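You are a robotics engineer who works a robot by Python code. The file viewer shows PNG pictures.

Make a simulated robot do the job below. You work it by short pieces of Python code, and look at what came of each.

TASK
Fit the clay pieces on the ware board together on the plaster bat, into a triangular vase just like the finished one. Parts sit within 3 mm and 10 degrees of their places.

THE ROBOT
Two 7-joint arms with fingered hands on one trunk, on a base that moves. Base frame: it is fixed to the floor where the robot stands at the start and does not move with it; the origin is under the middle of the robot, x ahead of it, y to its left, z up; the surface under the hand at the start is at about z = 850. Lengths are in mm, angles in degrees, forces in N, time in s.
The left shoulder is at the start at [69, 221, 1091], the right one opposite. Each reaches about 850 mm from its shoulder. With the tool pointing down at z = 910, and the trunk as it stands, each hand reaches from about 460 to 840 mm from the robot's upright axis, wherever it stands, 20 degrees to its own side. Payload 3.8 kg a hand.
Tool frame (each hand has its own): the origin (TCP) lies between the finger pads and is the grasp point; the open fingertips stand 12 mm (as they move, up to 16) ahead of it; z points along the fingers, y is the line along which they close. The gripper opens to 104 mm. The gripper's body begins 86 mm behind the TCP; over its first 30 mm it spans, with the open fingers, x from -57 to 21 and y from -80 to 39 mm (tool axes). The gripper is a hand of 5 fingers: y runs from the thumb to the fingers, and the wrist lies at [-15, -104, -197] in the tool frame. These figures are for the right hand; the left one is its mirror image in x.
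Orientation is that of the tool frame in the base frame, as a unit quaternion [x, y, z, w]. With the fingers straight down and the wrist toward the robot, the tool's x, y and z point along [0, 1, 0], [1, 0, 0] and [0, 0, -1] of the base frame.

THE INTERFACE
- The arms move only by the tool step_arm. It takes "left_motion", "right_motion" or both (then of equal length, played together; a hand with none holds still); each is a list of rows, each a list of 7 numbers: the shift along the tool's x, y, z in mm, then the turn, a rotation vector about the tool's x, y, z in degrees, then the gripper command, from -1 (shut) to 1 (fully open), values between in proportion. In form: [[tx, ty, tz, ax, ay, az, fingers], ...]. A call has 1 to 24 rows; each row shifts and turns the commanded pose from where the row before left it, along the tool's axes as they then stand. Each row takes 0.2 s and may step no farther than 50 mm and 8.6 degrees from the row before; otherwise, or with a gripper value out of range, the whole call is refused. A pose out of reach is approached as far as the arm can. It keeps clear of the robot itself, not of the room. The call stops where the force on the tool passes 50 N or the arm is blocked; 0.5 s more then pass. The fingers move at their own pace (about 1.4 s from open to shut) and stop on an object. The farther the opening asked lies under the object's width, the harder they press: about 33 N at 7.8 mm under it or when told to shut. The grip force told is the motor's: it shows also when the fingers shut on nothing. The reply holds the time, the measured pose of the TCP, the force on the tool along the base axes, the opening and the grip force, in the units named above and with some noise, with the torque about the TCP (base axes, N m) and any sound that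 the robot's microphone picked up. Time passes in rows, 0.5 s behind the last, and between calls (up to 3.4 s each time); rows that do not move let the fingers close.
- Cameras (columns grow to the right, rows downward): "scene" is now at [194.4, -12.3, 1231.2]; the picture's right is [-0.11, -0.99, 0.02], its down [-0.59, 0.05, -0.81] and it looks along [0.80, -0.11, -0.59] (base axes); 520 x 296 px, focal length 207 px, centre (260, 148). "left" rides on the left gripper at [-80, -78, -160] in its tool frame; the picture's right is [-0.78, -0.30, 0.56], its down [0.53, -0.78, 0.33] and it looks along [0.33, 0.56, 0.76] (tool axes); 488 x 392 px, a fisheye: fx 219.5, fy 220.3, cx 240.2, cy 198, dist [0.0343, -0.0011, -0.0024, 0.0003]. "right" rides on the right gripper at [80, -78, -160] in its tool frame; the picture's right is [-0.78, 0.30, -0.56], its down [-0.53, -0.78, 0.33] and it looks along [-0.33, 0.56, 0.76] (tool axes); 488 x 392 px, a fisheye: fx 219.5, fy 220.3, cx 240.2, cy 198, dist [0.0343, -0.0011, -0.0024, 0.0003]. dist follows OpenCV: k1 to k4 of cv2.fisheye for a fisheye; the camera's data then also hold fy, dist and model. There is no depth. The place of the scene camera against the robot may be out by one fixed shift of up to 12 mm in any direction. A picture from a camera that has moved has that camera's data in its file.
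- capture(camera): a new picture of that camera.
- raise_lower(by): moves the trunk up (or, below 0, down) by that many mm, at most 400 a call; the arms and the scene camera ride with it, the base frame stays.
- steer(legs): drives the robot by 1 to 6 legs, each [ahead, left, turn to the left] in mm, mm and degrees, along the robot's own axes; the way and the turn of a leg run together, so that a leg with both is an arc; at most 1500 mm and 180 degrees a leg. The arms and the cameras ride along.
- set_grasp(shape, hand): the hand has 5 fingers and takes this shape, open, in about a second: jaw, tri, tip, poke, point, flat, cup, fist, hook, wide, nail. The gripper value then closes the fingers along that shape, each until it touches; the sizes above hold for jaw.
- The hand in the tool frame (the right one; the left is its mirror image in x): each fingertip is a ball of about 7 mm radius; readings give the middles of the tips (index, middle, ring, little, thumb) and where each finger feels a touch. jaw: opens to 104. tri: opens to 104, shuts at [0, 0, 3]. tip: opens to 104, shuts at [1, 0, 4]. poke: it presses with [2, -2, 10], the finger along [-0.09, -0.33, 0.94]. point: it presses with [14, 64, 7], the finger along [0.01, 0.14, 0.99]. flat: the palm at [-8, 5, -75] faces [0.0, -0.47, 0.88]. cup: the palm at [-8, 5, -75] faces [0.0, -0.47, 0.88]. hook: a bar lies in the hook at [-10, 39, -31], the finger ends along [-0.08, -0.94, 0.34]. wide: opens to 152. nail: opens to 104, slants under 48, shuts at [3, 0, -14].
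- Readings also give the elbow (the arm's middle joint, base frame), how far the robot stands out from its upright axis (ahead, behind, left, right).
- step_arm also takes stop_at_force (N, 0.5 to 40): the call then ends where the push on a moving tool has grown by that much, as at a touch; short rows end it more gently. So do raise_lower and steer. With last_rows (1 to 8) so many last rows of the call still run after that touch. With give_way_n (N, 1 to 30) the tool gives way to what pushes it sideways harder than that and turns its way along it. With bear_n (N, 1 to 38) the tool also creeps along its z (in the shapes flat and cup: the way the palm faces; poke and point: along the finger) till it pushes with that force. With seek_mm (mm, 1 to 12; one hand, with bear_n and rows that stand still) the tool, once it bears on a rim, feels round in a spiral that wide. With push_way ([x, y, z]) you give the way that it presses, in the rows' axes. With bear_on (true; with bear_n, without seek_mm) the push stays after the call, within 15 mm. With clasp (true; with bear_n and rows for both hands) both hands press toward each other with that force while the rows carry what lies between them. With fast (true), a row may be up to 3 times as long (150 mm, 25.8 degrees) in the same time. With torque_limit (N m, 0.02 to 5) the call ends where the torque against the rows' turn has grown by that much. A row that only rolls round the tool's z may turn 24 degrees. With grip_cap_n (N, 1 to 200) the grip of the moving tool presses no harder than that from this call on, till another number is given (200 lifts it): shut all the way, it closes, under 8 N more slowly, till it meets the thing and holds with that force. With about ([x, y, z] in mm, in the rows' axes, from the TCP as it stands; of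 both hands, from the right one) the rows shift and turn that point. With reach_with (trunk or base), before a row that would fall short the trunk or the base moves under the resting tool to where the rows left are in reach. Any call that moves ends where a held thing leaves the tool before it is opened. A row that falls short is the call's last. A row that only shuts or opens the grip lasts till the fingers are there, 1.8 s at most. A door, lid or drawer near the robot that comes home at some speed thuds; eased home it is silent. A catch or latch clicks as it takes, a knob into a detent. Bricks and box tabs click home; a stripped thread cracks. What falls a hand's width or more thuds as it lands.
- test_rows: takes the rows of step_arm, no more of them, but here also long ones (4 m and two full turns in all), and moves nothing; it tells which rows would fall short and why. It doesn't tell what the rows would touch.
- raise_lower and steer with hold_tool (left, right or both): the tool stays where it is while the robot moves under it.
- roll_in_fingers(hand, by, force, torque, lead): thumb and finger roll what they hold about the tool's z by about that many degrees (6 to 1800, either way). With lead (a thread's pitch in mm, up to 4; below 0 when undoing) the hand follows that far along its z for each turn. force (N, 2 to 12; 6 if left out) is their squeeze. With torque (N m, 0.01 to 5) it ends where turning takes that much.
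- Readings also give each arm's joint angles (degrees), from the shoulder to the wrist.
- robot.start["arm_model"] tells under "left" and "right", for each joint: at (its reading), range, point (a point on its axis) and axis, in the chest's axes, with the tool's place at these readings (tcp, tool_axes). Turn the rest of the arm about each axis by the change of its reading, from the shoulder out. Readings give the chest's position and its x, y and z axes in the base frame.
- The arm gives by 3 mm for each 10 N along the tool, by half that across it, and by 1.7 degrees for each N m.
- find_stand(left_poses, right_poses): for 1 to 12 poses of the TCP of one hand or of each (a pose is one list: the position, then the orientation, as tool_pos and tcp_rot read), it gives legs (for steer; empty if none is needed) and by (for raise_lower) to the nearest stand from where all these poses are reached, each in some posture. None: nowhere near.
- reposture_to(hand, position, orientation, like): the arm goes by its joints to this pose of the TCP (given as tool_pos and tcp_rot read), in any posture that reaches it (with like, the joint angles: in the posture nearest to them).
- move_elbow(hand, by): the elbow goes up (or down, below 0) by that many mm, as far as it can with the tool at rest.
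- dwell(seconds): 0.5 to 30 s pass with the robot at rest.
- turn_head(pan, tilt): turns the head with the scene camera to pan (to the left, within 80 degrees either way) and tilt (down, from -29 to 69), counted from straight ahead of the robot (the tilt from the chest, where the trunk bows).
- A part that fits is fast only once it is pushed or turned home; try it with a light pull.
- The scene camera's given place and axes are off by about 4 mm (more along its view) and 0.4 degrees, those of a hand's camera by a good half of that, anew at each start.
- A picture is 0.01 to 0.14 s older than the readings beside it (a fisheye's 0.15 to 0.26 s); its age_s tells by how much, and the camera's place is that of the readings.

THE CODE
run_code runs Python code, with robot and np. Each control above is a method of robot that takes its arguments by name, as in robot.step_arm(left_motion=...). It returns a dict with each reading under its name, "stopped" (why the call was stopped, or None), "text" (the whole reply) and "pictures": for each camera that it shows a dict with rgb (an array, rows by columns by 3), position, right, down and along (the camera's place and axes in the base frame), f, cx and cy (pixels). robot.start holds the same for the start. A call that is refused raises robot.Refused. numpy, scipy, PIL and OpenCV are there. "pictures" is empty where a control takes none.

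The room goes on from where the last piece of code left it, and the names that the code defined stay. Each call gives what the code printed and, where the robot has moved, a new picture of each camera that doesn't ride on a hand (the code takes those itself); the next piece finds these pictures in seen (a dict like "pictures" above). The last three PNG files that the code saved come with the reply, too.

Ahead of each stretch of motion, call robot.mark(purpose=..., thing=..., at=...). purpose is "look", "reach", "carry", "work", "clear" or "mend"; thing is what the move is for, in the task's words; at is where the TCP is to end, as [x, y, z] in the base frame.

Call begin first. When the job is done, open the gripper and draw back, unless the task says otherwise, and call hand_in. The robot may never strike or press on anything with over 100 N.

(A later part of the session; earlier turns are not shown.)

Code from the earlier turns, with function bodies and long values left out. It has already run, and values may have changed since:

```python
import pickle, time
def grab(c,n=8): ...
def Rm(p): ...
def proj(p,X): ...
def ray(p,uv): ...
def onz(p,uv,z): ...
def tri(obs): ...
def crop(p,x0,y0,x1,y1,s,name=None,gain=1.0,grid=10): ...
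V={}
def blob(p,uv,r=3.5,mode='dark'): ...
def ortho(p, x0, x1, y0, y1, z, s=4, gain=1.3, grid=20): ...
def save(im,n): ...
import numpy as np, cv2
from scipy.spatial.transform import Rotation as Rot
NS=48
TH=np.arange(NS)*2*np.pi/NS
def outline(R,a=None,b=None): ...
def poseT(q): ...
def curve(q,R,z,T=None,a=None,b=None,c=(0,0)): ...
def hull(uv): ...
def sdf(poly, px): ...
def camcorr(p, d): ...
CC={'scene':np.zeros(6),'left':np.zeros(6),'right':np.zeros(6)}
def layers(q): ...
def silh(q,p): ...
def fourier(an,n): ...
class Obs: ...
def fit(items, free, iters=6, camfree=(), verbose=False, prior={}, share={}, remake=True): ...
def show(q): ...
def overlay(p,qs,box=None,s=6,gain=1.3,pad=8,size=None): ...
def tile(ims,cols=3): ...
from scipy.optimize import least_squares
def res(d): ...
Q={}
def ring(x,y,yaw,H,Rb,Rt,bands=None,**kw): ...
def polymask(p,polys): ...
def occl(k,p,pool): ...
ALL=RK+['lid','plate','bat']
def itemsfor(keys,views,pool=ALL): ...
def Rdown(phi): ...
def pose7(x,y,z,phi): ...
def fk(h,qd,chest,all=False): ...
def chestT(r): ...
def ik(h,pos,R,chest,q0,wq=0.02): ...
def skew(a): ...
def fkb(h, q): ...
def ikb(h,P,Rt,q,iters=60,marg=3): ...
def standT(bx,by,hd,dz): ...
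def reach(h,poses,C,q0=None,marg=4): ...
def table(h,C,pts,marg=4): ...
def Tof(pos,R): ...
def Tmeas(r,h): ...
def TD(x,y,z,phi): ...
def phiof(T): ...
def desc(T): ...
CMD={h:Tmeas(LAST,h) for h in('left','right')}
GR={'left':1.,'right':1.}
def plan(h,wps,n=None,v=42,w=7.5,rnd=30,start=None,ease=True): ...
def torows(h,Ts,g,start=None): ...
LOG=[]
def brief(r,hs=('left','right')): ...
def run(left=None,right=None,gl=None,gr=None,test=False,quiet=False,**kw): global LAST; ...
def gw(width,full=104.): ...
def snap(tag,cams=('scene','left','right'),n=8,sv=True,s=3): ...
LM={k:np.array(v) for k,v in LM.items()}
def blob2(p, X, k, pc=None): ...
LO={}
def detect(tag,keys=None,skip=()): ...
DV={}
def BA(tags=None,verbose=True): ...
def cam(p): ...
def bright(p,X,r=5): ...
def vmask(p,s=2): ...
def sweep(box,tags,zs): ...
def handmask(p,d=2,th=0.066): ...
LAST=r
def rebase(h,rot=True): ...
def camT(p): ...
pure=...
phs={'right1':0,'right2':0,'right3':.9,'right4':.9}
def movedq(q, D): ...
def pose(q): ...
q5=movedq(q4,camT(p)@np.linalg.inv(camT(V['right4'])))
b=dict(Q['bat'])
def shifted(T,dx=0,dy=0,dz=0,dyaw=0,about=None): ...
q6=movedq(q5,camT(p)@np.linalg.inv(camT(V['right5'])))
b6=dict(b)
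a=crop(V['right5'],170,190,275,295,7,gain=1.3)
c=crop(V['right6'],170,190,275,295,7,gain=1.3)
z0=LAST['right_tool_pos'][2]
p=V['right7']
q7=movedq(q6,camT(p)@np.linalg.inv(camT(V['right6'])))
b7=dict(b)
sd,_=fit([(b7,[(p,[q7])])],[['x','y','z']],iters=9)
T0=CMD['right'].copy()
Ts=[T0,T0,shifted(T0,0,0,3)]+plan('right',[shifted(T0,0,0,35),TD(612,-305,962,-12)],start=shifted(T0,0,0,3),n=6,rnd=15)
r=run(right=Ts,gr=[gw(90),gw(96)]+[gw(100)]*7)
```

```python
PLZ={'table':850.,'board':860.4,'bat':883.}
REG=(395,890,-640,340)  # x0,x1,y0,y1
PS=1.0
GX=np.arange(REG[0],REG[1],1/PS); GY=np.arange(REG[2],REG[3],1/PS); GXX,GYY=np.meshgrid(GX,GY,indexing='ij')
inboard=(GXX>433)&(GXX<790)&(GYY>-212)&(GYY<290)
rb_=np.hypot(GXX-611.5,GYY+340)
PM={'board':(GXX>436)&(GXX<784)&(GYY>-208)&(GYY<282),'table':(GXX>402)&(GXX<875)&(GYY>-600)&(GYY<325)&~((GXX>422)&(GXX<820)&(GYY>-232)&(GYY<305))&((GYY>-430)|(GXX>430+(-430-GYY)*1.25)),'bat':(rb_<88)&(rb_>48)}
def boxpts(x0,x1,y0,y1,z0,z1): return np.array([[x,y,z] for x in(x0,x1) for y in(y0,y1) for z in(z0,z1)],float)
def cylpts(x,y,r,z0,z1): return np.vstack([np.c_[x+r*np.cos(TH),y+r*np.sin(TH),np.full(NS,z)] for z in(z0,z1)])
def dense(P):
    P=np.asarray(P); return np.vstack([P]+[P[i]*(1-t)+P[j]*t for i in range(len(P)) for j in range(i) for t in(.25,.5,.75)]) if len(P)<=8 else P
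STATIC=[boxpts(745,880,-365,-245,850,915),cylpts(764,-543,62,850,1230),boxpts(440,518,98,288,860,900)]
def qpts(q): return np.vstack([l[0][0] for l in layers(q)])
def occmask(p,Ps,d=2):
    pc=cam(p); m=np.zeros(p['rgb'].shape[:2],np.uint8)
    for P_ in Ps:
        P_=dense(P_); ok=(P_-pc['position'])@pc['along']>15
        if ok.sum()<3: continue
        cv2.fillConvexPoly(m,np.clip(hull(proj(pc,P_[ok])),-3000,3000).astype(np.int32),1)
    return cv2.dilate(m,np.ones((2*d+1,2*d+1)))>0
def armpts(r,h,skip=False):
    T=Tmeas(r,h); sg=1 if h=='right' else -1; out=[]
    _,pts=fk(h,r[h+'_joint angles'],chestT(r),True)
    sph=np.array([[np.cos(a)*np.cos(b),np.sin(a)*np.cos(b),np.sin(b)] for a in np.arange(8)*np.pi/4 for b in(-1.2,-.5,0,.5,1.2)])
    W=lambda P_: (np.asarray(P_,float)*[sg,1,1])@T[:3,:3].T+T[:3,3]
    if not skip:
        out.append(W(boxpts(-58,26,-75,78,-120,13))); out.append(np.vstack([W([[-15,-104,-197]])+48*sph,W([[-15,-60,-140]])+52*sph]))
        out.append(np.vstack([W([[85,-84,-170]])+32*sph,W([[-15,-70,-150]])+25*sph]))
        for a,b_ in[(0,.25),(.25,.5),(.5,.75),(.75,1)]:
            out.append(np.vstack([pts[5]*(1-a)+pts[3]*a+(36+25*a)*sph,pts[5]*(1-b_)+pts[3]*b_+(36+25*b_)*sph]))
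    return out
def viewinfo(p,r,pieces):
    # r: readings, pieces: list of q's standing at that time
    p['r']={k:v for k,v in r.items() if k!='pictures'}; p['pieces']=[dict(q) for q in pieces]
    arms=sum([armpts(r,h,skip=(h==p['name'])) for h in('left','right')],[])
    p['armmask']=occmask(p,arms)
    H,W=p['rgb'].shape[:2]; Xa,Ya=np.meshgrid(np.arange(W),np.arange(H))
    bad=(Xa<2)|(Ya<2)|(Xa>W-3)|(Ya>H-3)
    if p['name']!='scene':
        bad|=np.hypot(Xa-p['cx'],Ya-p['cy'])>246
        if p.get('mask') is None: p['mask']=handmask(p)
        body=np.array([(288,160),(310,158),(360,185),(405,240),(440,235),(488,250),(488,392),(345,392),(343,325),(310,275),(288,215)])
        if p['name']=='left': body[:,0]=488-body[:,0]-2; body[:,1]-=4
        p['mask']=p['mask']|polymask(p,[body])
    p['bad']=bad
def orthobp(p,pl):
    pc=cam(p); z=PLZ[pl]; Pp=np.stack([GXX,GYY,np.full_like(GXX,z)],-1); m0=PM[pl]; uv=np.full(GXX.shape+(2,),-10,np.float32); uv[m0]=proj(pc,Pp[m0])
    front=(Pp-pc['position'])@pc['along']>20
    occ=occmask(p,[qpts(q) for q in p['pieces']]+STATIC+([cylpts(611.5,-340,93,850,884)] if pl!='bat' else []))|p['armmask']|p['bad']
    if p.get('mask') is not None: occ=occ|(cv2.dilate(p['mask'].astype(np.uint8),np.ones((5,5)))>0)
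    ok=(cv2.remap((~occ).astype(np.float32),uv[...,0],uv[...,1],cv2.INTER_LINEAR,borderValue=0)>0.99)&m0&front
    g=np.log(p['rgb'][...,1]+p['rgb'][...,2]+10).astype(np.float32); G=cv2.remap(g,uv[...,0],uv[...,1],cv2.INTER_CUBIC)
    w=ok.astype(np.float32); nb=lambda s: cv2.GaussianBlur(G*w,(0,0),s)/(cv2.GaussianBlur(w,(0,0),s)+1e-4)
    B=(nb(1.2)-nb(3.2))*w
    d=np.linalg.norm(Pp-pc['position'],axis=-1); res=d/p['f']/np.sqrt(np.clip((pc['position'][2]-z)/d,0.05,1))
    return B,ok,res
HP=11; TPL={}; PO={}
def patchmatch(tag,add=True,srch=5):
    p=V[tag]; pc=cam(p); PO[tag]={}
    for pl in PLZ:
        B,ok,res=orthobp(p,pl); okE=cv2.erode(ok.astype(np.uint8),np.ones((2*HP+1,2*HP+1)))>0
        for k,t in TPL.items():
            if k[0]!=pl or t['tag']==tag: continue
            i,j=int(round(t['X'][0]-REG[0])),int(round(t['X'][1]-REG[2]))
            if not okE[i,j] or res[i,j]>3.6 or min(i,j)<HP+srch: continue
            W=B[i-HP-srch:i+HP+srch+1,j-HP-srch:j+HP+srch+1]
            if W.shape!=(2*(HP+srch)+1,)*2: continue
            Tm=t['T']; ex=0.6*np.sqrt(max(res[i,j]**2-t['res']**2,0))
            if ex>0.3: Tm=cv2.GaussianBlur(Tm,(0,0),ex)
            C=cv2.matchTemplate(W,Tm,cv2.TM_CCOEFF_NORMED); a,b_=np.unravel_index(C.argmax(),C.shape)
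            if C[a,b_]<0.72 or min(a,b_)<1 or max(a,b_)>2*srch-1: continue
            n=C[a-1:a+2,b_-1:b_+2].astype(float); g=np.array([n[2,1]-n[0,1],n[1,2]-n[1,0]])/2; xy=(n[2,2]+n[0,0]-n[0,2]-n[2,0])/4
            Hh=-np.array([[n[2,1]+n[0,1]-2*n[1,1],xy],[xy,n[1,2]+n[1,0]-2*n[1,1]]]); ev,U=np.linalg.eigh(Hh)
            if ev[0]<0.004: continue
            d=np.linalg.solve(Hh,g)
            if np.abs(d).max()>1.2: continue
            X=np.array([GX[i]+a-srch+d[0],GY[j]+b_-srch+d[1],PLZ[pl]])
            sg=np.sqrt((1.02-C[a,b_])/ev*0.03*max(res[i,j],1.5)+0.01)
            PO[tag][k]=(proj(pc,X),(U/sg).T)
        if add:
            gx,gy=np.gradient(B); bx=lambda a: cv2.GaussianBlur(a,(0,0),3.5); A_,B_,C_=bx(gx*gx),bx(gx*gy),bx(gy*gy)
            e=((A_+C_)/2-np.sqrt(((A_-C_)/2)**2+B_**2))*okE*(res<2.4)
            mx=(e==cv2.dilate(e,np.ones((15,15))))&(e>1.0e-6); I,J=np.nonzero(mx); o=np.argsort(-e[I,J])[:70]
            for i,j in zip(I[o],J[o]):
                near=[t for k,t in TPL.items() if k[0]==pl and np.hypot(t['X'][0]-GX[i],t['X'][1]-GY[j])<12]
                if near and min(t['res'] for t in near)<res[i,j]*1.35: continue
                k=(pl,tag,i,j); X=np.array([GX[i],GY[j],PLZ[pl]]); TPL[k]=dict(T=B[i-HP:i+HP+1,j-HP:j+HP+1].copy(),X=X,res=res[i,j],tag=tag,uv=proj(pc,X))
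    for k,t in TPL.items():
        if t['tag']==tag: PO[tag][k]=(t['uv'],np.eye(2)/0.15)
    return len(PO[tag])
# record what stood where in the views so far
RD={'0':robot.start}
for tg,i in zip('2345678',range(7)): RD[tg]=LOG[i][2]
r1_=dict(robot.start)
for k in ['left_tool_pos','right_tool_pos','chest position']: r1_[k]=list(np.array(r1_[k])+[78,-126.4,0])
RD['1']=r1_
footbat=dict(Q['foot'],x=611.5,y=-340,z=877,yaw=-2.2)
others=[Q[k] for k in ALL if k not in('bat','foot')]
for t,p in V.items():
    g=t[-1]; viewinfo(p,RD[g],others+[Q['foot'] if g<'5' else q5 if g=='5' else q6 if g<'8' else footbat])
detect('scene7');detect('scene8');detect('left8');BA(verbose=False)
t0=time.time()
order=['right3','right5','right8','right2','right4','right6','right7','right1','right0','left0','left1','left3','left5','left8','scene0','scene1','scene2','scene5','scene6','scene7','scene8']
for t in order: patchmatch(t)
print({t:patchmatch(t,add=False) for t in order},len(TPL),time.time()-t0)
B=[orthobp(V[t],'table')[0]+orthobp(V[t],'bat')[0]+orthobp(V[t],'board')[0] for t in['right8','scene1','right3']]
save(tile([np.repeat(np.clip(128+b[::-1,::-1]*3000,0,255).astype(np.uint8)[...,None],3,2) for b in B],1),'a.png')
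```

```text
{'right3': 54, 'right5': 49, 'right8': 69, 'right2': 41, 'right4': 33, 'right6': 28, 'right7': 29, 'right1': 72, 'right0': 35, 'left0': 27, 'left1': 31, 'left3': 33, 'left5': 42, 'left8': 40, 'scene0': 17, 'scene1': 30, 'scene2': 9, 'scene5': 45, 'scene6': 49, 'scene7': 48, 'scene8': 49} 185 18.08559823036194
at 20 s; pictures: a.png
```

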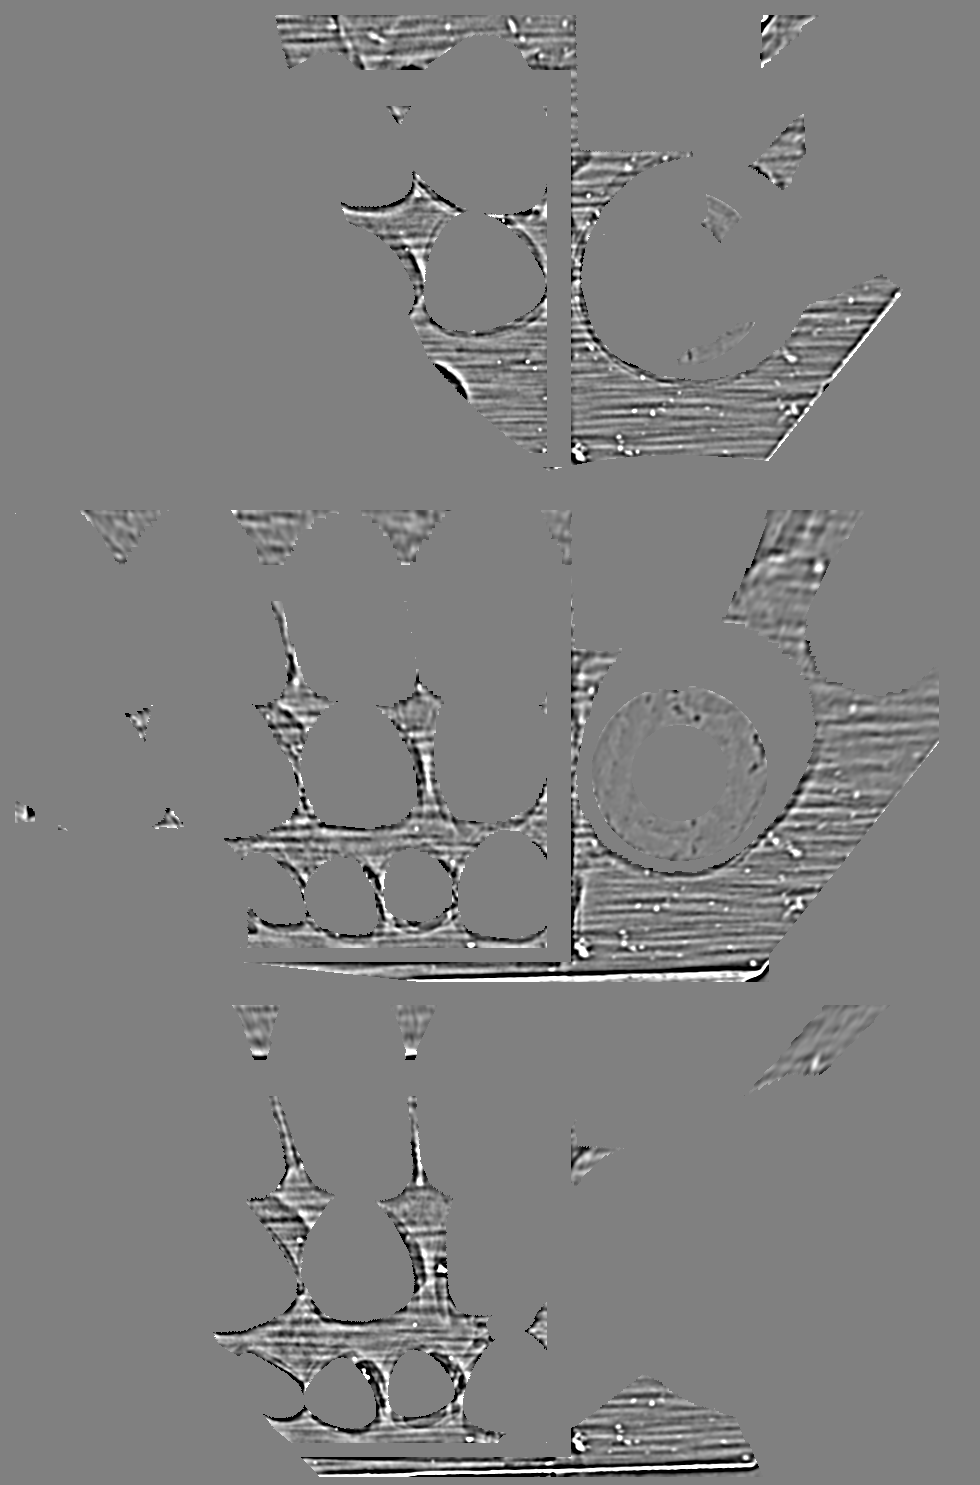

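```python
import scipy.sparse as sp, scipy.sparse.linalg as spl
PM['table']=(GXX>422)&(GXX<850)&(GYY>-600)&(GYY<325)&~((GXX<812)&(GYY>-230)&(GYY<305))&((GYY>-420)|(GXX>430+(-420-GYY)*1.3))
for k in list(TPL):
    i,j=k[2:]
    if not PM[k[0]][i-HP:i+HP+1,j-HP:j+HP+1].all():
        TPL.pop(k)
        for t in PO: PO[t].pop(k,None)
CS=['scene','left','right']; PLS=['table','board','bat']
def BA2(iters=4,verbose=True):
    tags=[t for t in V if len(PO.get(t,{}))+len(LO.get(t,{}))>=3]
    cnt={}
    for t in tags:
        for k in list(PO.get(t,{}))+list(LO.get(t,{})): cnt[k]=cnt.get(k,0)+1
    pk=[k for k in TPL if cnt.get(k,0)>=2]; lk=[k for k in LM if cnt.get(k,0)>=2]
    o=21; iv={t:o+6*i for i,t in enumerate(tags)}; o+=6*len(tags); ip={k:o+2*i for i,k in enumerate(pk)}; o+=2*len(pk); il={k:o+3*i for i,k in enumerate(lk)}; N=o+3*len(lk)
    for it in range(iters):
        R_i=[];C_i=[];Vv=[];rs=[];nr=0;st={}
        for t in tags:
            p=V[t]; d0=CC[p['name']]+p.get('dv',np.zeros(6)); k1=[k for k in PO.get(t,{}) if k in ip]; k2=[k for k in LO.get(t,{}) if k in il]
            if not k1+k2: continue
            X=np.array([np.r_[TPL[k]['X'][:2],PLZ[k[0]]] for k in k1]+[LM[k] for k in k2]); uv=np.array([PO[t][k][0] for k in k1]+[LO[t][k] for k in k2])
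            pc=camcorr(p,d0); u0=proj(pc,X); JX=np.stack([(proj(pc,X+e*.1)-u0)/.1 for e in np.eye(3)],-1)
            Jc=np.stack([(proj(camcorr(p,d0+e*.02),X)-u0)/.02 for e in np.eye(6)],-1)
            W=np.array([PO[t][k][1]@np.linalg.inv(JX[i,:,:2]) for i,k in enumerate(k1)]+[np.eye(2)/0.18]*len(k2))
            e=np.einsum('nij,nj->ni',W,u0-uv); en=np.linalg.norm(e,axis=1); w=1/np.sqrt(1+(en/2)**2); st[t]=(len(k1),len(k2),np.median(en).round(2),np.median(np.linalg.norm(u0-uv,axis=1)).round(2))
            W=W*w[:,None,None]; JX=W@JX; Jc=W@Jc; e=e*w[:,None]; c0=6*CS.index(p['name'])
            for i,k in enumerate(k1+k2):
                cols=list(range(c0,c0+6))+list(range(iv[t],iv[t]+6))+([ip[k],ip[k]+1,18+PLS.index(k[0])] if i<len(k1) else [il[k],il[k]+1,il[k]+2])
                for a in range(2): R_i+=[nr]*15; C_i+=cols; Vv+=list(Jc[i,a])*2+list(JX[i,a]); rs.append(e[i,a]); nr+=1
        J=sp.csr_matrix((Vv,(R_i,C_i)),shape=(nr,N)); Hh=(J.T@J).toarray(); g=J.T@np.array(rs); D=np.full(N,1e-3); x=np.zeros(N)
        for c in CS: i=6*CS.index(c); D[i:i+6]=1/np.array([6,6,6,.3,.3,.3] if c=='scene' else [1.3,1.3,1.8,.18,.18,.18])**2; x[i:i+6]=CC[c]
        for t in tags: D[iv[t]:iv[t]+6]=1/np.array([.9,.9,.9,.12,.12,.12])**2; x[iv[t]:iv[t]+6]=V[t].get('dv',0)
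        Hh+=np.diag(D); g+=D*x; dx=-np.linalg.solve(Hh,g)
        for c in CS: CC[c]=CC[c]+dx[6*CS.index(c):][:6]
        for i,pl in enumerate(PLS): PLZ[pl]+=dx[18+i]
        for t in tags: V[t]['dv']=DV[t]=V[t].get('dv',0)+dx[iv[t]:iv[t]+6]
        for k in pk: TPL[k]['X'][:2]+=dx[ip[k]:ip[k]+2]
        for k in lk: LM[k]=LM[k]+dx[il[k]:il[k]+3]
    Cv=np.linalg.inv(Hh); sd=np.sqrt(np.diag(Cv))
    if verbose:
        for c in CS: print(c,CC[c].round(2),sd[6*CS.index(c):][:6].round(2))
        print({k:round(v,2) for k,v in PLZ.items()},sd[18:21].round(2))
        for t in (tags if verbose is True else verbose): print(t,st.get(t),V[t].get('dv',np.zeros(6)).round(2))
        if verbose is True: print({k:LM[k].round(1) for k in lk})
BA2()
```

```text
scene [-4.04  4.3  -1.92 -0.14 -0.24  0.4 ] [1.1  1.12 1.24 0.07 0.1  0.07]
left [ 1.04  1.33  0.14 -0.12  0.19  0.04] [0.99 0.95 1.18 0.09 0.09 0.09]
right [ 0.97 -2.06  0.17 -0.24 -0.37 -0.17] [0.95 0.93 1.16 0.07 0.06 0.08]
{'table': np.float64(850.38), 'board': np.float64(862.22), 'bat': np.float64(884.37)} [1.31 1.3  1.39]
scene0 (15, 10, np.float64(0.51), np.float64(0.12)) [-0.07 -0.38 -0.41 -0.02  0.02 -0.04]
left0 (18, 10, np.float64(0.91), np.float64(0.15)) [ 0.12 -0.26  0.6  -0.03 -0.03  0.1 ]
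right0 (30, 8, np.float64(1.04), np.float64(0.22)) [ 0.38 -0.01  0.57  0.02  0.08  0.02]
scene1 (27, 9, np.float64(0.7), np.float64(0.12)) [ 0.17  0.1  -0.05  0.   -0.02  0.02]
left1 (25, 9, np.float64(1.16), np.float64(0.2)) [-2.21  2.16 -0.38 -0.04  0.04 -0.03]
right1 (51, 6, np.float64(0.77), np.float64(0.14)) [-0.39 -1.39 -2.56 -0.03 -0.05 -0.01]
scene2 (8, 5, np.float64(0.36), np.float64(0.05)) [-0.1   0.08  0.13 -0.   -0.01  0.02]
right2 (31, 7, np.float64(0.67), np.float64(0.13)) [-0.71  0.53  1.02  0.05 -0.05 -0.04]
right3 (39, 7, np.float64(0.56), np.float64(0.08)) [ 2.05 -1.08 -2.37 -0.02 -0.04 -0.01]
left3 (29, 9, np.float64(0.92), np.float64(0.16)) [ 0.97 -0.32 -0.06  0.02  0.01 -0.02]
right4 (28, 7, np.float64(0.56), np.float64(0.1)) [ 0.05  0.14  0.17  0.04  0.07 -0.02]
scene5 (42, 9, np.float64(0.63), np.float64(0.12)) [ 0.03  0.03  0.16 -0.01 -0.01  0.02]
right5 (37, 0, np.float64(0.59), np.float64(0.08)) [ 0.07  0.28 -1.2   0.01 -0.04  0.04]
left5 (38, 9, np.float64(0.84), np.float64(0.18)) [ 0.89 -0.35 -0.1   0.    0.02 -0.02]
scene6 (46, 9, np.float64(0.65), np.float64(0.13)) [ 0.01  0.11  0.03  0.01 -0.01  0.02]
right6 (25, 0, np.float64(1.05), np.float64(0.22)) [-0.89  0.22  2.22 -0.04 -0.07  0.03]
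scene7 (45, 9, np.float64(0.69), np.float64(0.12)) [-0.06  0.03  0.05 -0.   -0.    0.02]
right7 (24, 0, np.float64(0.82), np.float64(0.14)) [-1.08  0.52  0.82 -0.02 -0.06 -0.04]
scene8 (46, 9, np.float64(0.62), np.float64(0.1)) [-0.07  0.13  0.05  0.   -0.01  0.01]
right8 (52, 0, np.float64(0.69), np.float64(0.09)) [ 0.98 -0.21  1.37 -0.13 -0.   -0.04]
left8 (37, 9, np.float64(0.87), np.float64(0.19)) [ 0.73 -0.59 -0.02 -0.01  0.04 -0.02]
{'sl0': array([638.4, -18.8, 878.5]), 'sb0': array([620.7, -46.9, 878.7]), 'sl1': array([588.3, -55.4, 878.6]), 'sb1': array([572.3, -26. , 878.8]), 'sl2': array([581.3,   6.2, 878.6]), 'sb2': array([615. ,   5.3, 878.6]), 'lid': array([478.2,  -7.1, 878.6]), 'b0': array([456.3, 144.9, 880.5]), 'b1': array([455.6, 194.8, 881. ]), 'b2': array([455.5, 245.2, 880.2])}
at 20 s; pictures: none, as the robot has not moved
```

```python
import inspect
for t in order: patchmatch(t,add=False)
BA2(verbose=[])
pure.update(right5=np.array([617.2,-340.9,911]),right8=np.array([612,-305,962.])); phs.update(right5=-1.7,right8=-12)
for t in pure:
    T=camT(V[t]); M=np.linalg.inv(TD(*pure[t],phs[t]))@T; print(t,M[:3,3].round(2),Rot.from_matrix(M[:3,:3]).as_rotvec(degrees=True).round(2))
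for t in ['right5','right6','right7','left1','left3','left8']: print(t,camT(V[t])[:3,3].round(1))
ZB=PLZ['board']
for k in ALL:
    if k!='bat': Q[k]['z']=ZB; Q[k]['x']-=1.5
VS=[V[t] for t in['scene0','scene8','left0','left3','right0','right1','right2','right3','right8']]
for p in V.values():
    if p['name']=='scene': p['mask0']=p.get('mask'); p['mask']=p['armmask']
for t in ['left3','left5','left8']: V[t]['mask']=V[t]['mask']|V[t]['armmask']
pool=[k for k in ALL if k!='foot']
for k in ['r1','r2','r4']:
    Q[k]['prior']={'hl':(6,0.3),'tp':(1,0.5)}
    fr=['x','y','yaw','H','Rb','Rt','Rl','Ri','Rib','hl']+(['zb'] if 'bands' in Q[k] else [])
    fit(itemsfor([k],VS,pool),[fr],iters=9); print(k,show(Q[k]))
f0=dict(Q['foot'],H=16.8,prior={'hl':(6,0.3)})
fit([(f0,[(V[t],) for t in['scene0','scene1','right0','right1','right2','right3']])],[['x','y','yaw','H','Rb','Rt','Rl','Ri','hl']],iters=9); print('foot on board',show(f0))
fb=dict(f0,x=610,y=-340,z=878,yaw=-2,prior={})
V['scene8']['mask']=polymask(V['scene8'],[[(315,140),(315,175),(328,175),(330,140)]])
V['right8']['mask']=V['right8']['mask']&~polymask(V['right8'],[[(140,180),(235,180),(235,205),(262,210),(262,236),(240,268),(208,282),(198,310),(140,310)]])
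fb2=dict(fb,z=884.4,H=f0['H']-6.4,Rb=39.2,zi=10)
sd,_=fit([(fb2,[(V[t],) for t in['scene8','right8']])],[['x','y','yaw','H']],iters=9); print('foot on bat',show(fb2),sd)
b=dict(Q['bat'],z=850.4,H=34,x=610,prior={}); fit([(b,[(V[t],[fb2]) for t in['right8','right5','right1','right0']])],[['x','y','Rt','H']],iters=9); print(show(b))
save(tile([overlay(V['right8'],[fb2],size=700),overlay(V['scene8'],[fb2],size=700),overlay(V['right2'],[Q['r1']],size=700),overlay(V['right8'],[Q['r1']],size=700)],2),'a.png')
print('ledge',tri([(cam(V['right1']),np.array([170,46.5])),(cam(V['left1']),np.array([353,54.])),(cam(V['scene1']),np.array([241,74.5]))]))
print('ledge top',tri([(cam(V['right1']),np.array([171,42.])),(cam(V['left1']),np.array([351,48.])),(cam(V['scene1']),np.array([241,69.5]))]))
print('poster',tri([(cam(V['right1']),np.array([161,31.5])),(cam(V['left1']),np.array([329,54.])),(cam(V['scene1']),np.array([228,68]))]))
print('poster pic',tri([(cam(V['left0']),np.array([223,34.5])),(cam(V['left1']),np.array([160,122.])),(cam(V['scene0']),np.array([194.3,30.3]))]))
```

```text
right1 [  83.17  -76.85 -160.82] [-38.1   37.98 143.68]
right2 [  80.84  -77.66 -161.22] [-38.18  37.99 143.69]
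right3 [  82.08  -76.1  -164.65] [-38.31  37.79 143.76]
right4 [  82.37  -76.92 -160.84] [-38.3   37.88 143.77]
right5 [  83.38  -76.57 -161.96] [-38.41  38.12 143.7 ]
right8 [  82.49  -75.29 -159.32] [-38.75  37.67 143.58]
right5 [ 543.1 -255.3 1073. ]
right6 [ 542.  -256.3 1055.7]
right7 [ 541.2 -256.8 1054.5]
left1 [ 560.8  -21.1 1255.3]
left3 [ 561.3  -21.8 1254.5]
left8 [ 561.5  -21.7 1254.6]
r1 {'x': 603.8, 'y': -150.1, 'z': 862.4, 'yaw': 14.9, 'H': 34.5, 'Rb': 38.1, 'Rt': 47.0, 'hl': 6.4, 'Rl': 41.1, 'Ri': 35.3, 'Rib': 34.2, 'tp': 1.0}
r2 {'x': 729.6, 'y': 106.1, 'z': 862.4, 'yaw': -8.9, 'H': 34.6, 'Rb': 45.3, 'Rt': 53.6, 'hl': 5.8, 'Rl': 43.7, 'Ri': 40.6, 'Rib': 43.8, 'tp': 1.0, 'zb': 17.1}
r4 {'x': 731.1, 'y': -149.0, 'z': 862.4, 'yaw': -15.2, 'H': 34.3, 'Rb': 55.5, 'Rt': 58.9, 'hl': 6.7, 'Rl': 52.9, 'Ri': 46.1, 'Rib': 54.2, 'tp': 1.0, 'zb': 17.6}
foot on board {'x': 484.9, 'y': -165.2, 'z': 862.4, 'yaw': 0.2, 'H': 19.0, 'Rb': 36.6, 'Rt': 40.1, 'hl': 5.9, 'Rl': 31.7, 'Ri': 29.2, 'Rib': 28.0, 'tp': 1.0, 'zi': 17.0}
foot on bat {'x': 610.2, 'y': -337.9, 'z': 884.4, 'yaw': -1.0, 'H': 13.9, 'Rb': 39.2, 'Rt': 40.1, 'hl': 5.9, 'Rl': 31.7, 'Ri': 29.2, 'Rib': 28.0, 'tp': 1.0, 'zi': 10.0} {(0, 'x'): 0.19, (0, 'y'): 0.17, (0, 'yaw'): 0.64, (0, 'H'): 0.36}
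{'x': 610.8, 'y': -338.6, 'z': 850.4, 'yaw': -2.2, 'H': 33.6, 'Rt': 91.5, 'Ri': 39.0, 'tp': 1.0, 'd': 4.0}
ledge (array([ 774.60291438, -151.17226416, 1075.91648357]), [array([-1.34,  0.72]), array([-1.39, -0.95]), array([ 0.76, -0.25])])
ledge top (array([ 772.60017261, -150.54134712, 1087.166154  ]), [array([-0.92,  0.42]), array([-0.86, -1.28]), array([0.35, 0.16])])
poster (array([ 779.79070081, -121.47391362, 1090.20509942]), [array([-0.79,  0.25]), array([-1.06,  0.21]), array([ 0.83, -0.33])])
poster pic (array([ 788.2986905 ,   84.33827107, 1156.58083176]), [array([ 0.24, -0.32]), array([-1.24, -0.01]), array([0.26, 0.6 ])])
at 20 s; pictures: a.png
```

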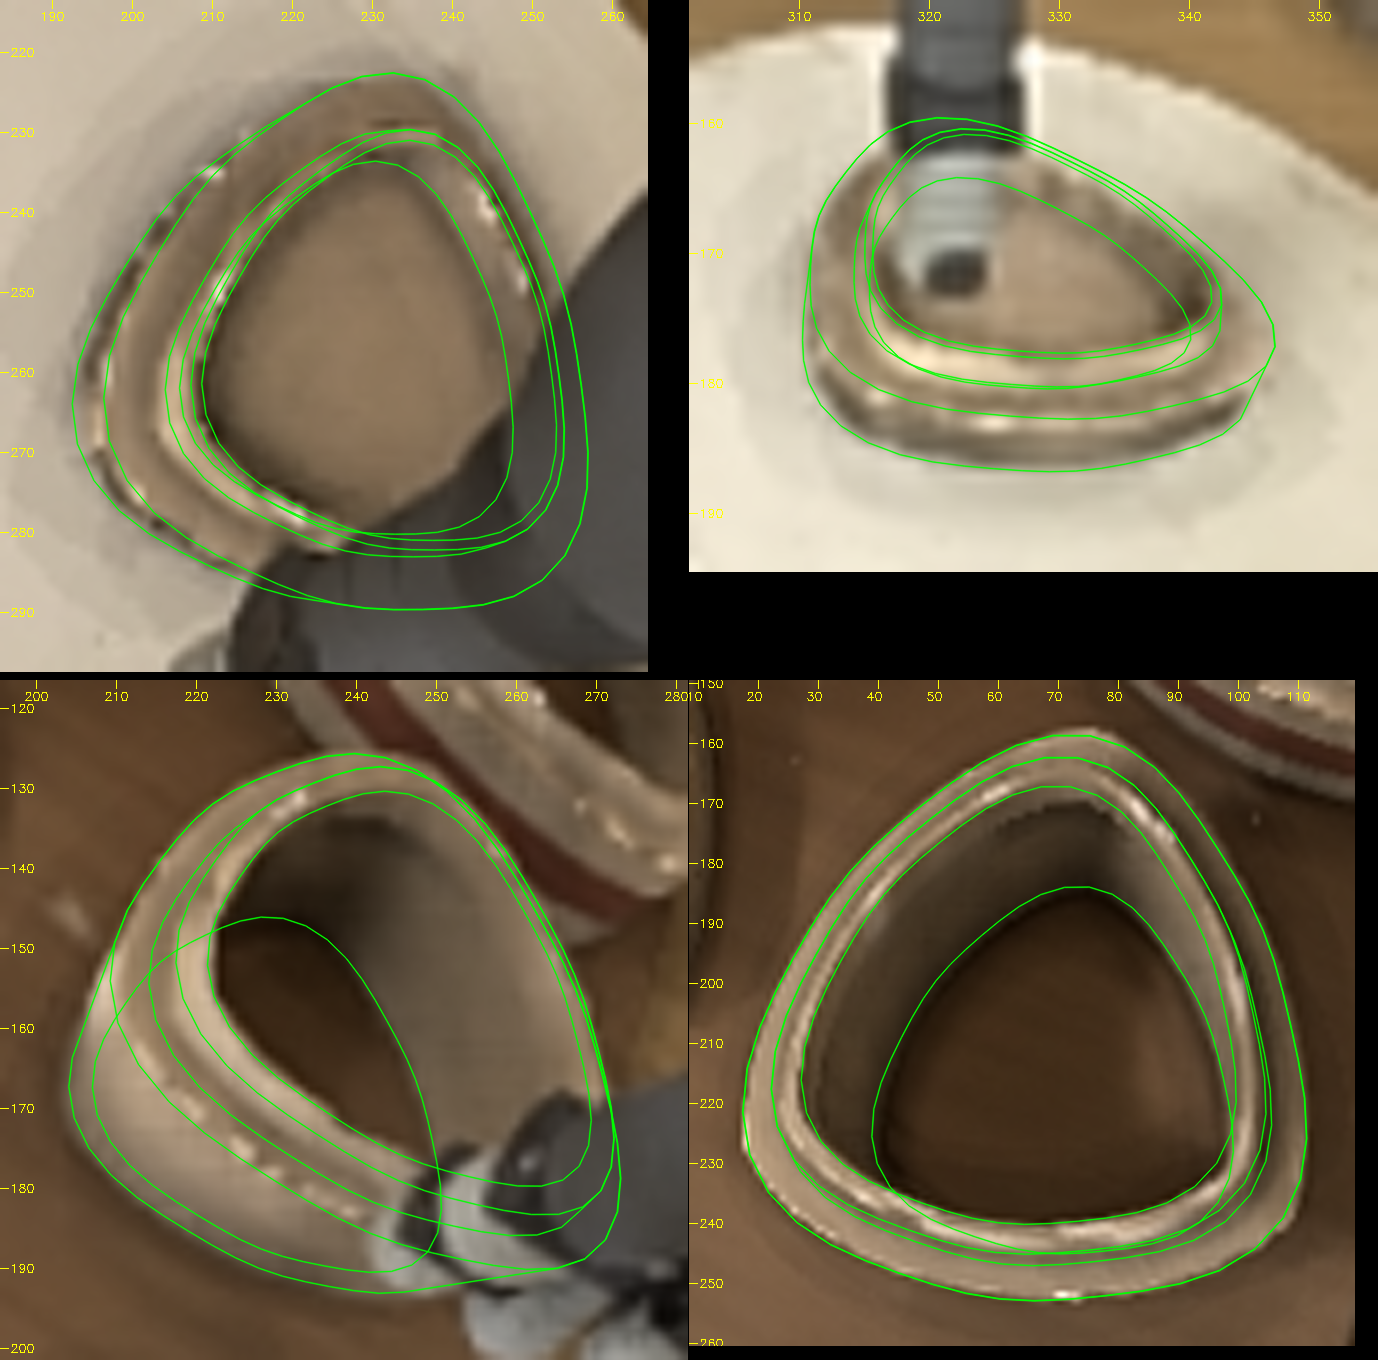

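```python
robot.mark(purpose='reach',thing='plain ring',at=[602,-148,892])
r=robot.set_grasp(shape='wide',hand='right'); LAST=r; GR['right']=1.; brief(r,['right'])
def graspT(q,phi,z,h,ox=-5,oy=0):
    # TCP such that the piece's axis lies at (ox,oy) in the right hand's tool frame (x mirrored for the left)
    R=Rdown(phi); o=np.array([ox if h=='right' else -ox,oy,0]); return Tof(np.array([q['x'],q['y'],z])-R@o,R)
Tg=graspT(Q['r1'],-45.1,925,'right',ox=-4,oy=4.5); print(desc(Tg))
Ts=plan('right',[shifted(Tg,0,-20,28),Tg],v=36,rnd=20)
run(right=Ts,test=True)
r=run(right=Ts,gr=np.linspace(0.9,gw(116,152),len(Ts)))
def look(tag,cams,pieces,add=True,n=8):
    ps=snap(tag,cams,n=n,sv=False)
    for p in ps:
        viewinfo(p,LAST,pieces); t=p['tag']
        p['mask']=p['armmask'] if p['name']=='scene' else p['mask']|p['armmask']
        patchmatch(t,add=False); 
        detect(t,keys=[k for k in LMK if vis(p,LM[k])])
    REGV([p['tag'] for p in ps])
    for p in ps: patchmatch(p['tag'],add=add)
    REGV([p['tag'] for p in ps],True)
    return ps
LMK=list(LM)
def vis(p,X):
    pc=cam(p)
    if (X-pc['position'])@pc['along']<20: return False
    u=np.round(proj(pc,X)).astype(int); H,W=p['rgb'].shape[:2]
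    if not(4<u[0]<W-5 and 4<u[1]<H-5): return False
    return not (p['mask'][u[1]-4:u[1]+5,u[0]-4:u[0]+5].any() or p['bad'][u[1],u[0]])
def REGV(tags,verbose=False):
    for t in tags:
        p=V[t]; k1=[k for k in PO.get(t,{}) if TPL[k]['tag']!=t]; k2=list(LO.get(t,{}))
        if len(k1)+len(k2)<2:
            if verbose: print(t,'no landmarks')
            continue
        X=np.array([np.r_[TPL[k]['X'][:2],PLZ[k[0]]] for k in k1]+[LM[k] for k in k2]); uv=np.array([PO[t][k][0] for k in k1]+[LO[t][k] for k in k2])
        pc=cam(p); u0=proj(pc,X); JX=np.stack([(proj(pc,X+e*.1)-u0)/.1 for e in np.eye(3)[:2]],-1)
        W=np.array([PO[t][k][1]@np.linalg.inv(JX[i]) for i,k in enumerate(k1)]+[np.eye(2)/0.18]*len(k2))
        def f(d):
            e=np.einsum('nij,nj->ni',W,proj(camcorr(p,CC[p['name']]+d),X)-uv); en=np.linalg.norm(e,axis=1,keepdims=True)+1e-9
            return np.r_[(e/en*2*np.sqrt(np.log1p((en/2)**2))).ravel(),d/np.array([1.3,1.3,1.3,.08,.08,.08])]
        r=least_squares(f,p.get('dv',np.zeros(6))); p['dv']=DV[t]=r.x; sd=np.sqrt(np.diag(np.linalg.inv(r.jac.T@r.jac)))
        if verbose: print(t,len(k1),len(k2),'dv',r.x.round(2),'sd',sd[:3].round(2),'px',np.median(np.linalg.norm(proj(cam(p),X)-uv,axis=1)).round(2))
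Q['foot']=dict(f0,x=610.4,y=-338.2,z=878.4,yaw=-1.6,prior={})
def world(ex=()): return [Q[k] for k in ALL if k!='bat' and k not in ex]
look('9',('scene','right','left'),world())
crop(V['right9'],100,110,360,340,5,'a.png',1.2); crop(V['left9'],330,110,488,290,7,'b.png',1.4);
```

```text
t 21.0 stopped: None
  right [ 612.1 -303.1  961.9] phi -12.09 tilt [-0.31  0.2 ] | meas-cmd [ 0.1  1.9 -0.1] [-0.3  0.2 -0.1]
    F [0.2, -0.5, 0.2] T [0.03, 0.01, 0.01] w 150.5 ff 0.0 elbow [335.9, -567.8, 1098.1] q [100.6, 55.3, -77.3, 118.1, -120.5, 90.1, -108.3]
    tips [[6.5, 81.8, -13.6], [-11.0, 80.9, -11.6], [-27.6, 73.8, -11.2], [-46.2, 70.7, -29.8], [-0.3, -83.1, -14.6]]
   > chest position: [106.6, -124.3, 1101.7]
[ 603.47 -144.06  925.  ] phi -45.10 tilt [0. 0.]
8 rows: every row is in reach
right fingertips at the last pose, as now bent (base frame): [[665.0, -196.0, 939.0], [652.0, -207.0, 936.0], [635.0, -214.0, 936.0], [620.0, -225.0, 955.0], [543.0, -84.0, 939.0]]
t 23.1 stopped: None
  right [ 602.1 -142.2  925. ] phi -45.08 tilt [0. 0.] | meas-cmd [-1.4  1.9  0. ] [0. 0. 0.]
    F [0.3, 0.1, 0.4] T [0.0, 0.03, 0.01] w 119.5 ff 4.9 elbow [427.0, -392.1, 1160.5] q [115.3, 14.9, -100.1, 95.8, -108.2, 103.2, -57.6]
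    tips [[6.2, 64.1, -0.9], [-11.4, 66.1, -0.1], [-26.7, 65.7, -2.2], [-43.0, 62.4, -22.3], [-0.5, -66.7, -3.2]]
   > right joints allow a turn about the tool's z of: [250.0, -100.0]
   > chest position: [105.2, -123.8, 1104.1]
scene9 46 7 dv [ 0.04 -0.25  0.16 -0.03 -0.01  0.02] sd [0.29 0.38 0.18] px 0.1
right9 28 6 dv [ 0.04  0.62  0.85 -0.08  0.09  0.03] sd [0.21 0.2  0.13] px 0.43
left9 12 4 dv [ 0.44 -1.04  0.08  0.02  0.04 -0.02] sd [0.47 0.45 0.28] px 0.16
at 23 s; pictures: scene, a.png, b.png
```

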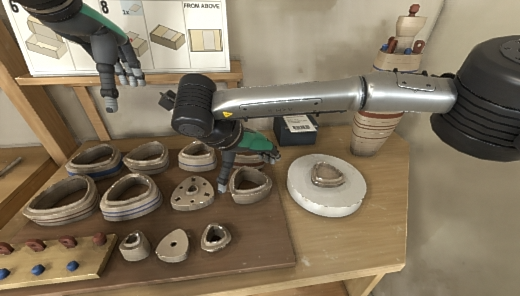

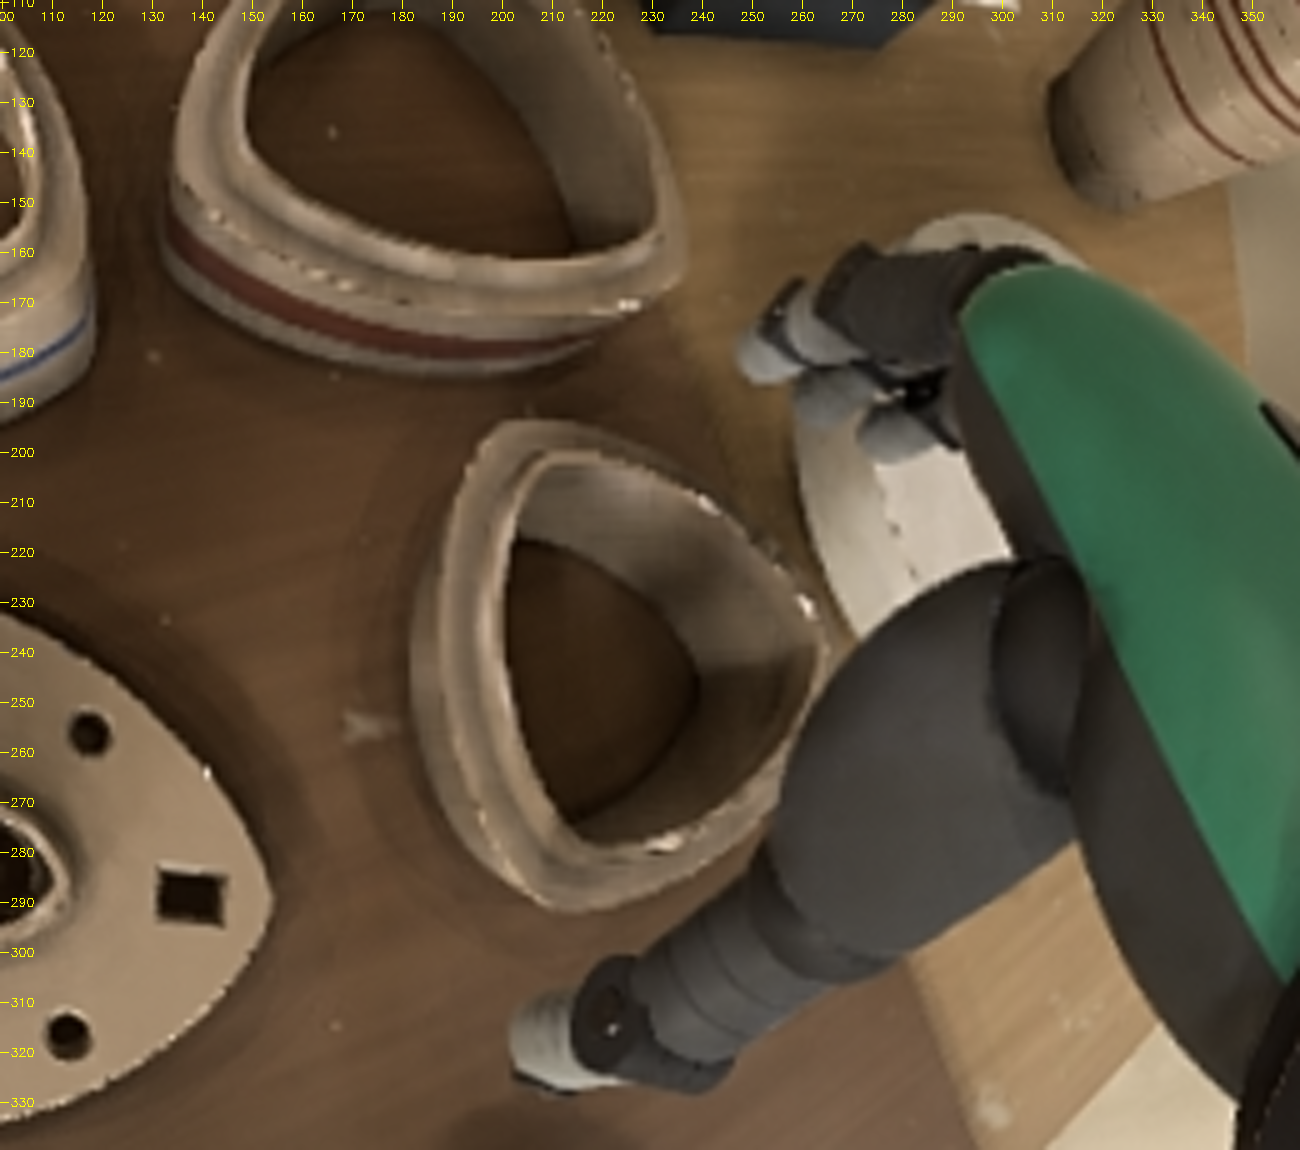

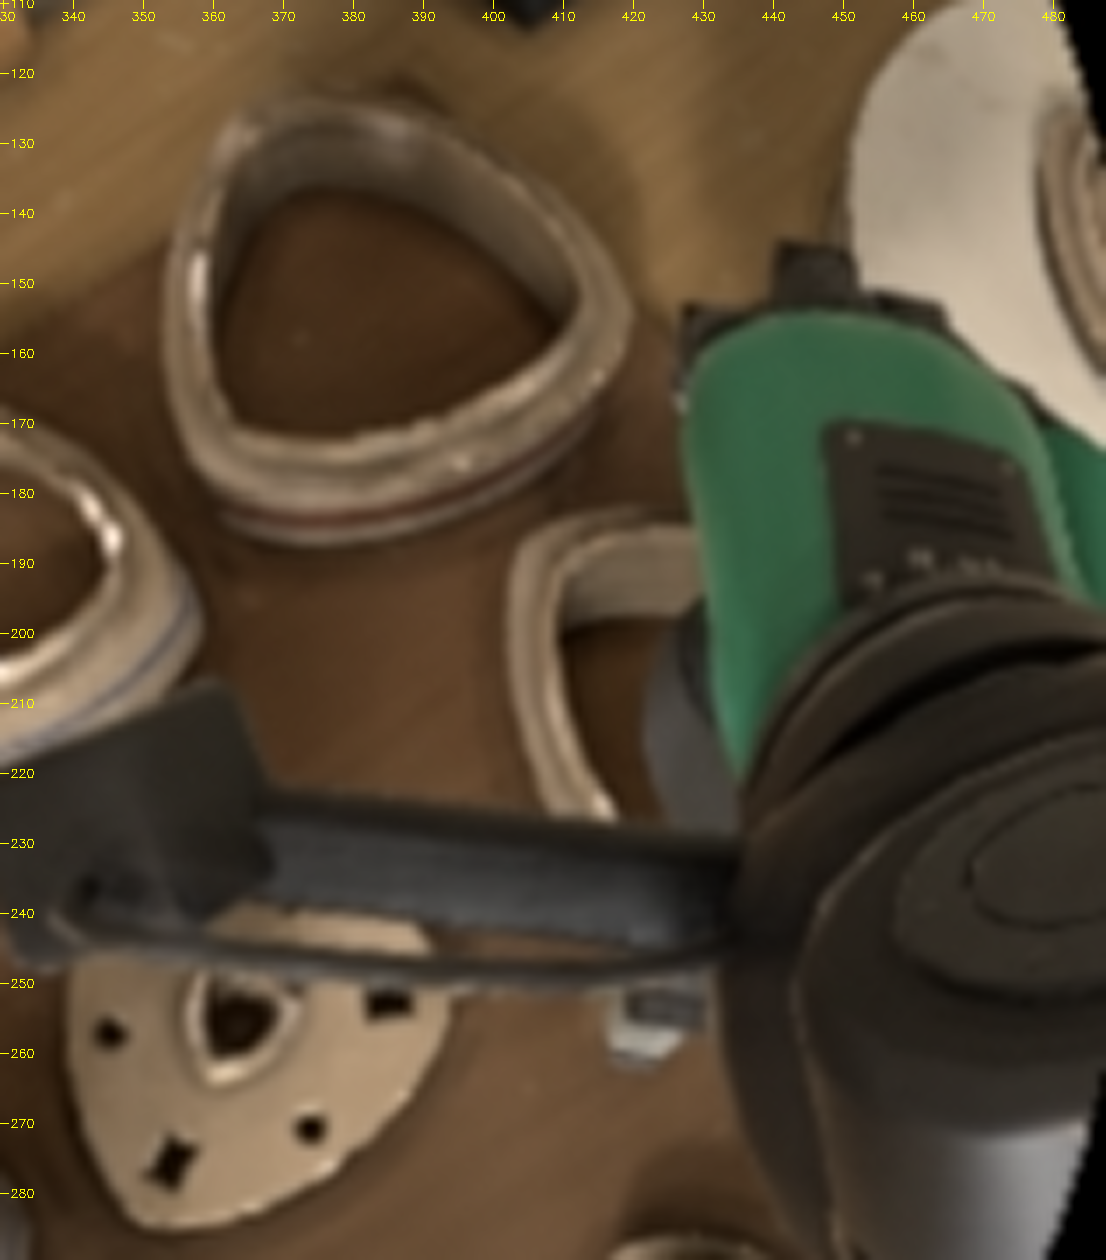

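```python
src_=inspect.getsource(BA2) if False else None
for t in order: patchmatch(t,add=False)
BA2(verbose=['right9','right8','right3','right5','scene9','left9'])
for t in ['right9']: patchmatch(t,add=False)
BA2(verbose=['right9'])
pure['right9']=CMD['right'][:3,3].copy(); phs['right9']=-45.1
for t in pure:
    T=camT(V[t]); M=np.linalg.inv(TD(*pure[t],phs[t]))@T; print(t,M[:3,3].round(2),Rot.from_matrix(M[:3,:3]).as_rotvec(degrees=True).round(2))
ZB=PLZ['board']; Q['r1']['z']=ZB; Q['r1']['prior']={'hl':(6,1),'tp':(1,1)}
vs=[V[t] for t in['right9','right8','right2','right3','scene8','left3','right1']]
sd,_=fit(itemsfor(['r1'],vs,pool),[['x','y','yaw','H','Rb','Rt','Rl','Ri','Rib','hl','tp','a','b']],iters=9); print(show(Q['r1']))
for p in vs:
    q=dict(Q['r1']); fit([(q,[(p,occl('r1',p,pool))])],[['x','y','yaw']],iters=5); print(p.get('tag'),pose(q))
save(tile([overlay(V['right9'],[Q['r1']],size=800),crop(V['right9'],175,188,275,300,7,gain=1.5)]),'a.png')
```

```text
scene [-4.64  3.62 -1.4  -0.19 -0.18  0.34] [0.98 1.06 1.15 0.06 0.09 0.07]
left [ 0.93  1.05  0.47 -0.12  0.22 -0.02] [0.94 0.84 1.1  0.08 0.09 0.09]
right [ 1.04 -2.11  0.42 -0.2  -0.33 -0.19] [0.87 0.8  1.04 0.07 0.05 0.08]
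{'table': np.float64(850.33), 'board': np.float64(862.22), 'bat': np.float64(883.94)} [1.25 1.24 1.3 ]
right9 (43, 6, np.float64(0.89), np.float64(0.22)) [-0.04  0.43  0.6  -0.08  0.04  0.03]
right8 (55, 0, np.float64(0.75), np.float64(0.12)) [ 1.   -0.57  1.36 -0.13 -0.03 -0.07]
right3 (44, 7, np.float64(0.73), np.float64(0.1)) [ 2.   -1.14 -2.31 -0.01 -0.03 -0.01]
right5 (36, 0, np.float64(0.55), np.float64(0.09)) [ 0.03 -0.15 -1.23 -0.01 -0.04 -0.  ]
scene9 (47, 7, np.float64(0.5), np.float64(0.09)) [ 0.09 -0.16  0.11 -0.02 -0.01  0.02]
left9 (13, 4, np.float64(0.68), np.float64(0.12)) [ 0.32 -0.83  0.22  0.02  0.05 -0.02]
scene [-4.66  3.6  -1.39 -0.19 -0.19  0.34] [0.98 1.06 1.15 0.06 0.09 0.07]
left [ 0.94  1.07  0.44 -0.12  0.21 -0.02] [0.94 0.84 1.1  0.08 0.09 0.09]
right [ 1.03 -2.12  0.42 -0.2  -0.33 -0.19] [0.87 0.8  1.04 0.07 0.05 0.08]
{'table': np.float64(850.31), 'board': np.float64(862.21), 'bat': np.float64(883.91)} [1.25 1.24 1.3 ]
right9 (42, 6, np.float64(0.89), np.float64(0.22)) [-0.03  0.4   0.57 -0.09  0.04  0.02]
right1 [  83.09  -76.82 -160.72] [-38.12  38.04 143.65]
right2 [  80.76  -77.36 -161.01] [-38.18  38.01 143.68]
right3 [  82.06  -75.83 -164.41] [-38.34  37.82 143.73]
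right4 [  82.19  -76.66 -160.7 ] [-38.27  37.92 143.75]
right5 [  83.3   -76.16 -161.85] [-38.4   38.14 143.69]
right8 [  82.42  -74.95 -159.27] [-38.73  37.71 143.57]
right9 [  81.55  -77.53 -159.18] [-38.42  38.01 143.62]
{'x': 604.4, 'y': -150.3, 'z': 862.2, 'yaw': 14.6, 'H': 34.9, 'Rb': 38.7, 'Rt': 46.9, 'hl': 6.0, 'Rl': 43.4, 'Ri': 35.6, 'Rib': 34.1, 'tp': 4.1, 'a': 0.103, 'b': 0.023}
right9 {'x': 604.29, 'y': -150.2, 'z': 862.21, 'yaw': 13.97, 'rx': 0.0, 'ry': 0.0}
right8 {'x': 604.38, 'y': -150.3, 'z': 862.21, 'yaw': 14.59, 'rx': 0.0, 'ry': 0.0}
right2 {'x': 604.77, 'y': -150.23, 'z': 862.21, 'yaw': 15.79, 'rx': 0.0, 'ry': 0.0}
right3 {'x': 604.75, 'y': -149.99, 'z': 862.21, 'yaw': 15.8, 'rx': 0.0, 'ry': 0.0}
scene8 {'x': 604.17, 'y': -150.59, 'z': 862.21, 'yaw': 13.04, 'rx': 0.0, 'ry': 0.0}
left3 {'x': 604.13, 'y': -150.3, 'z': 862.21, 'yaw': 14.93, 'rx': 0.0, 'ry': 0.0}
None {'x': 604.43, 'y': -150.33, 'z': 862.21, 'yaw': 15.1, 'rx': 0.0, 'ry': 0.0}
at 23 s; pictures: a.png
```

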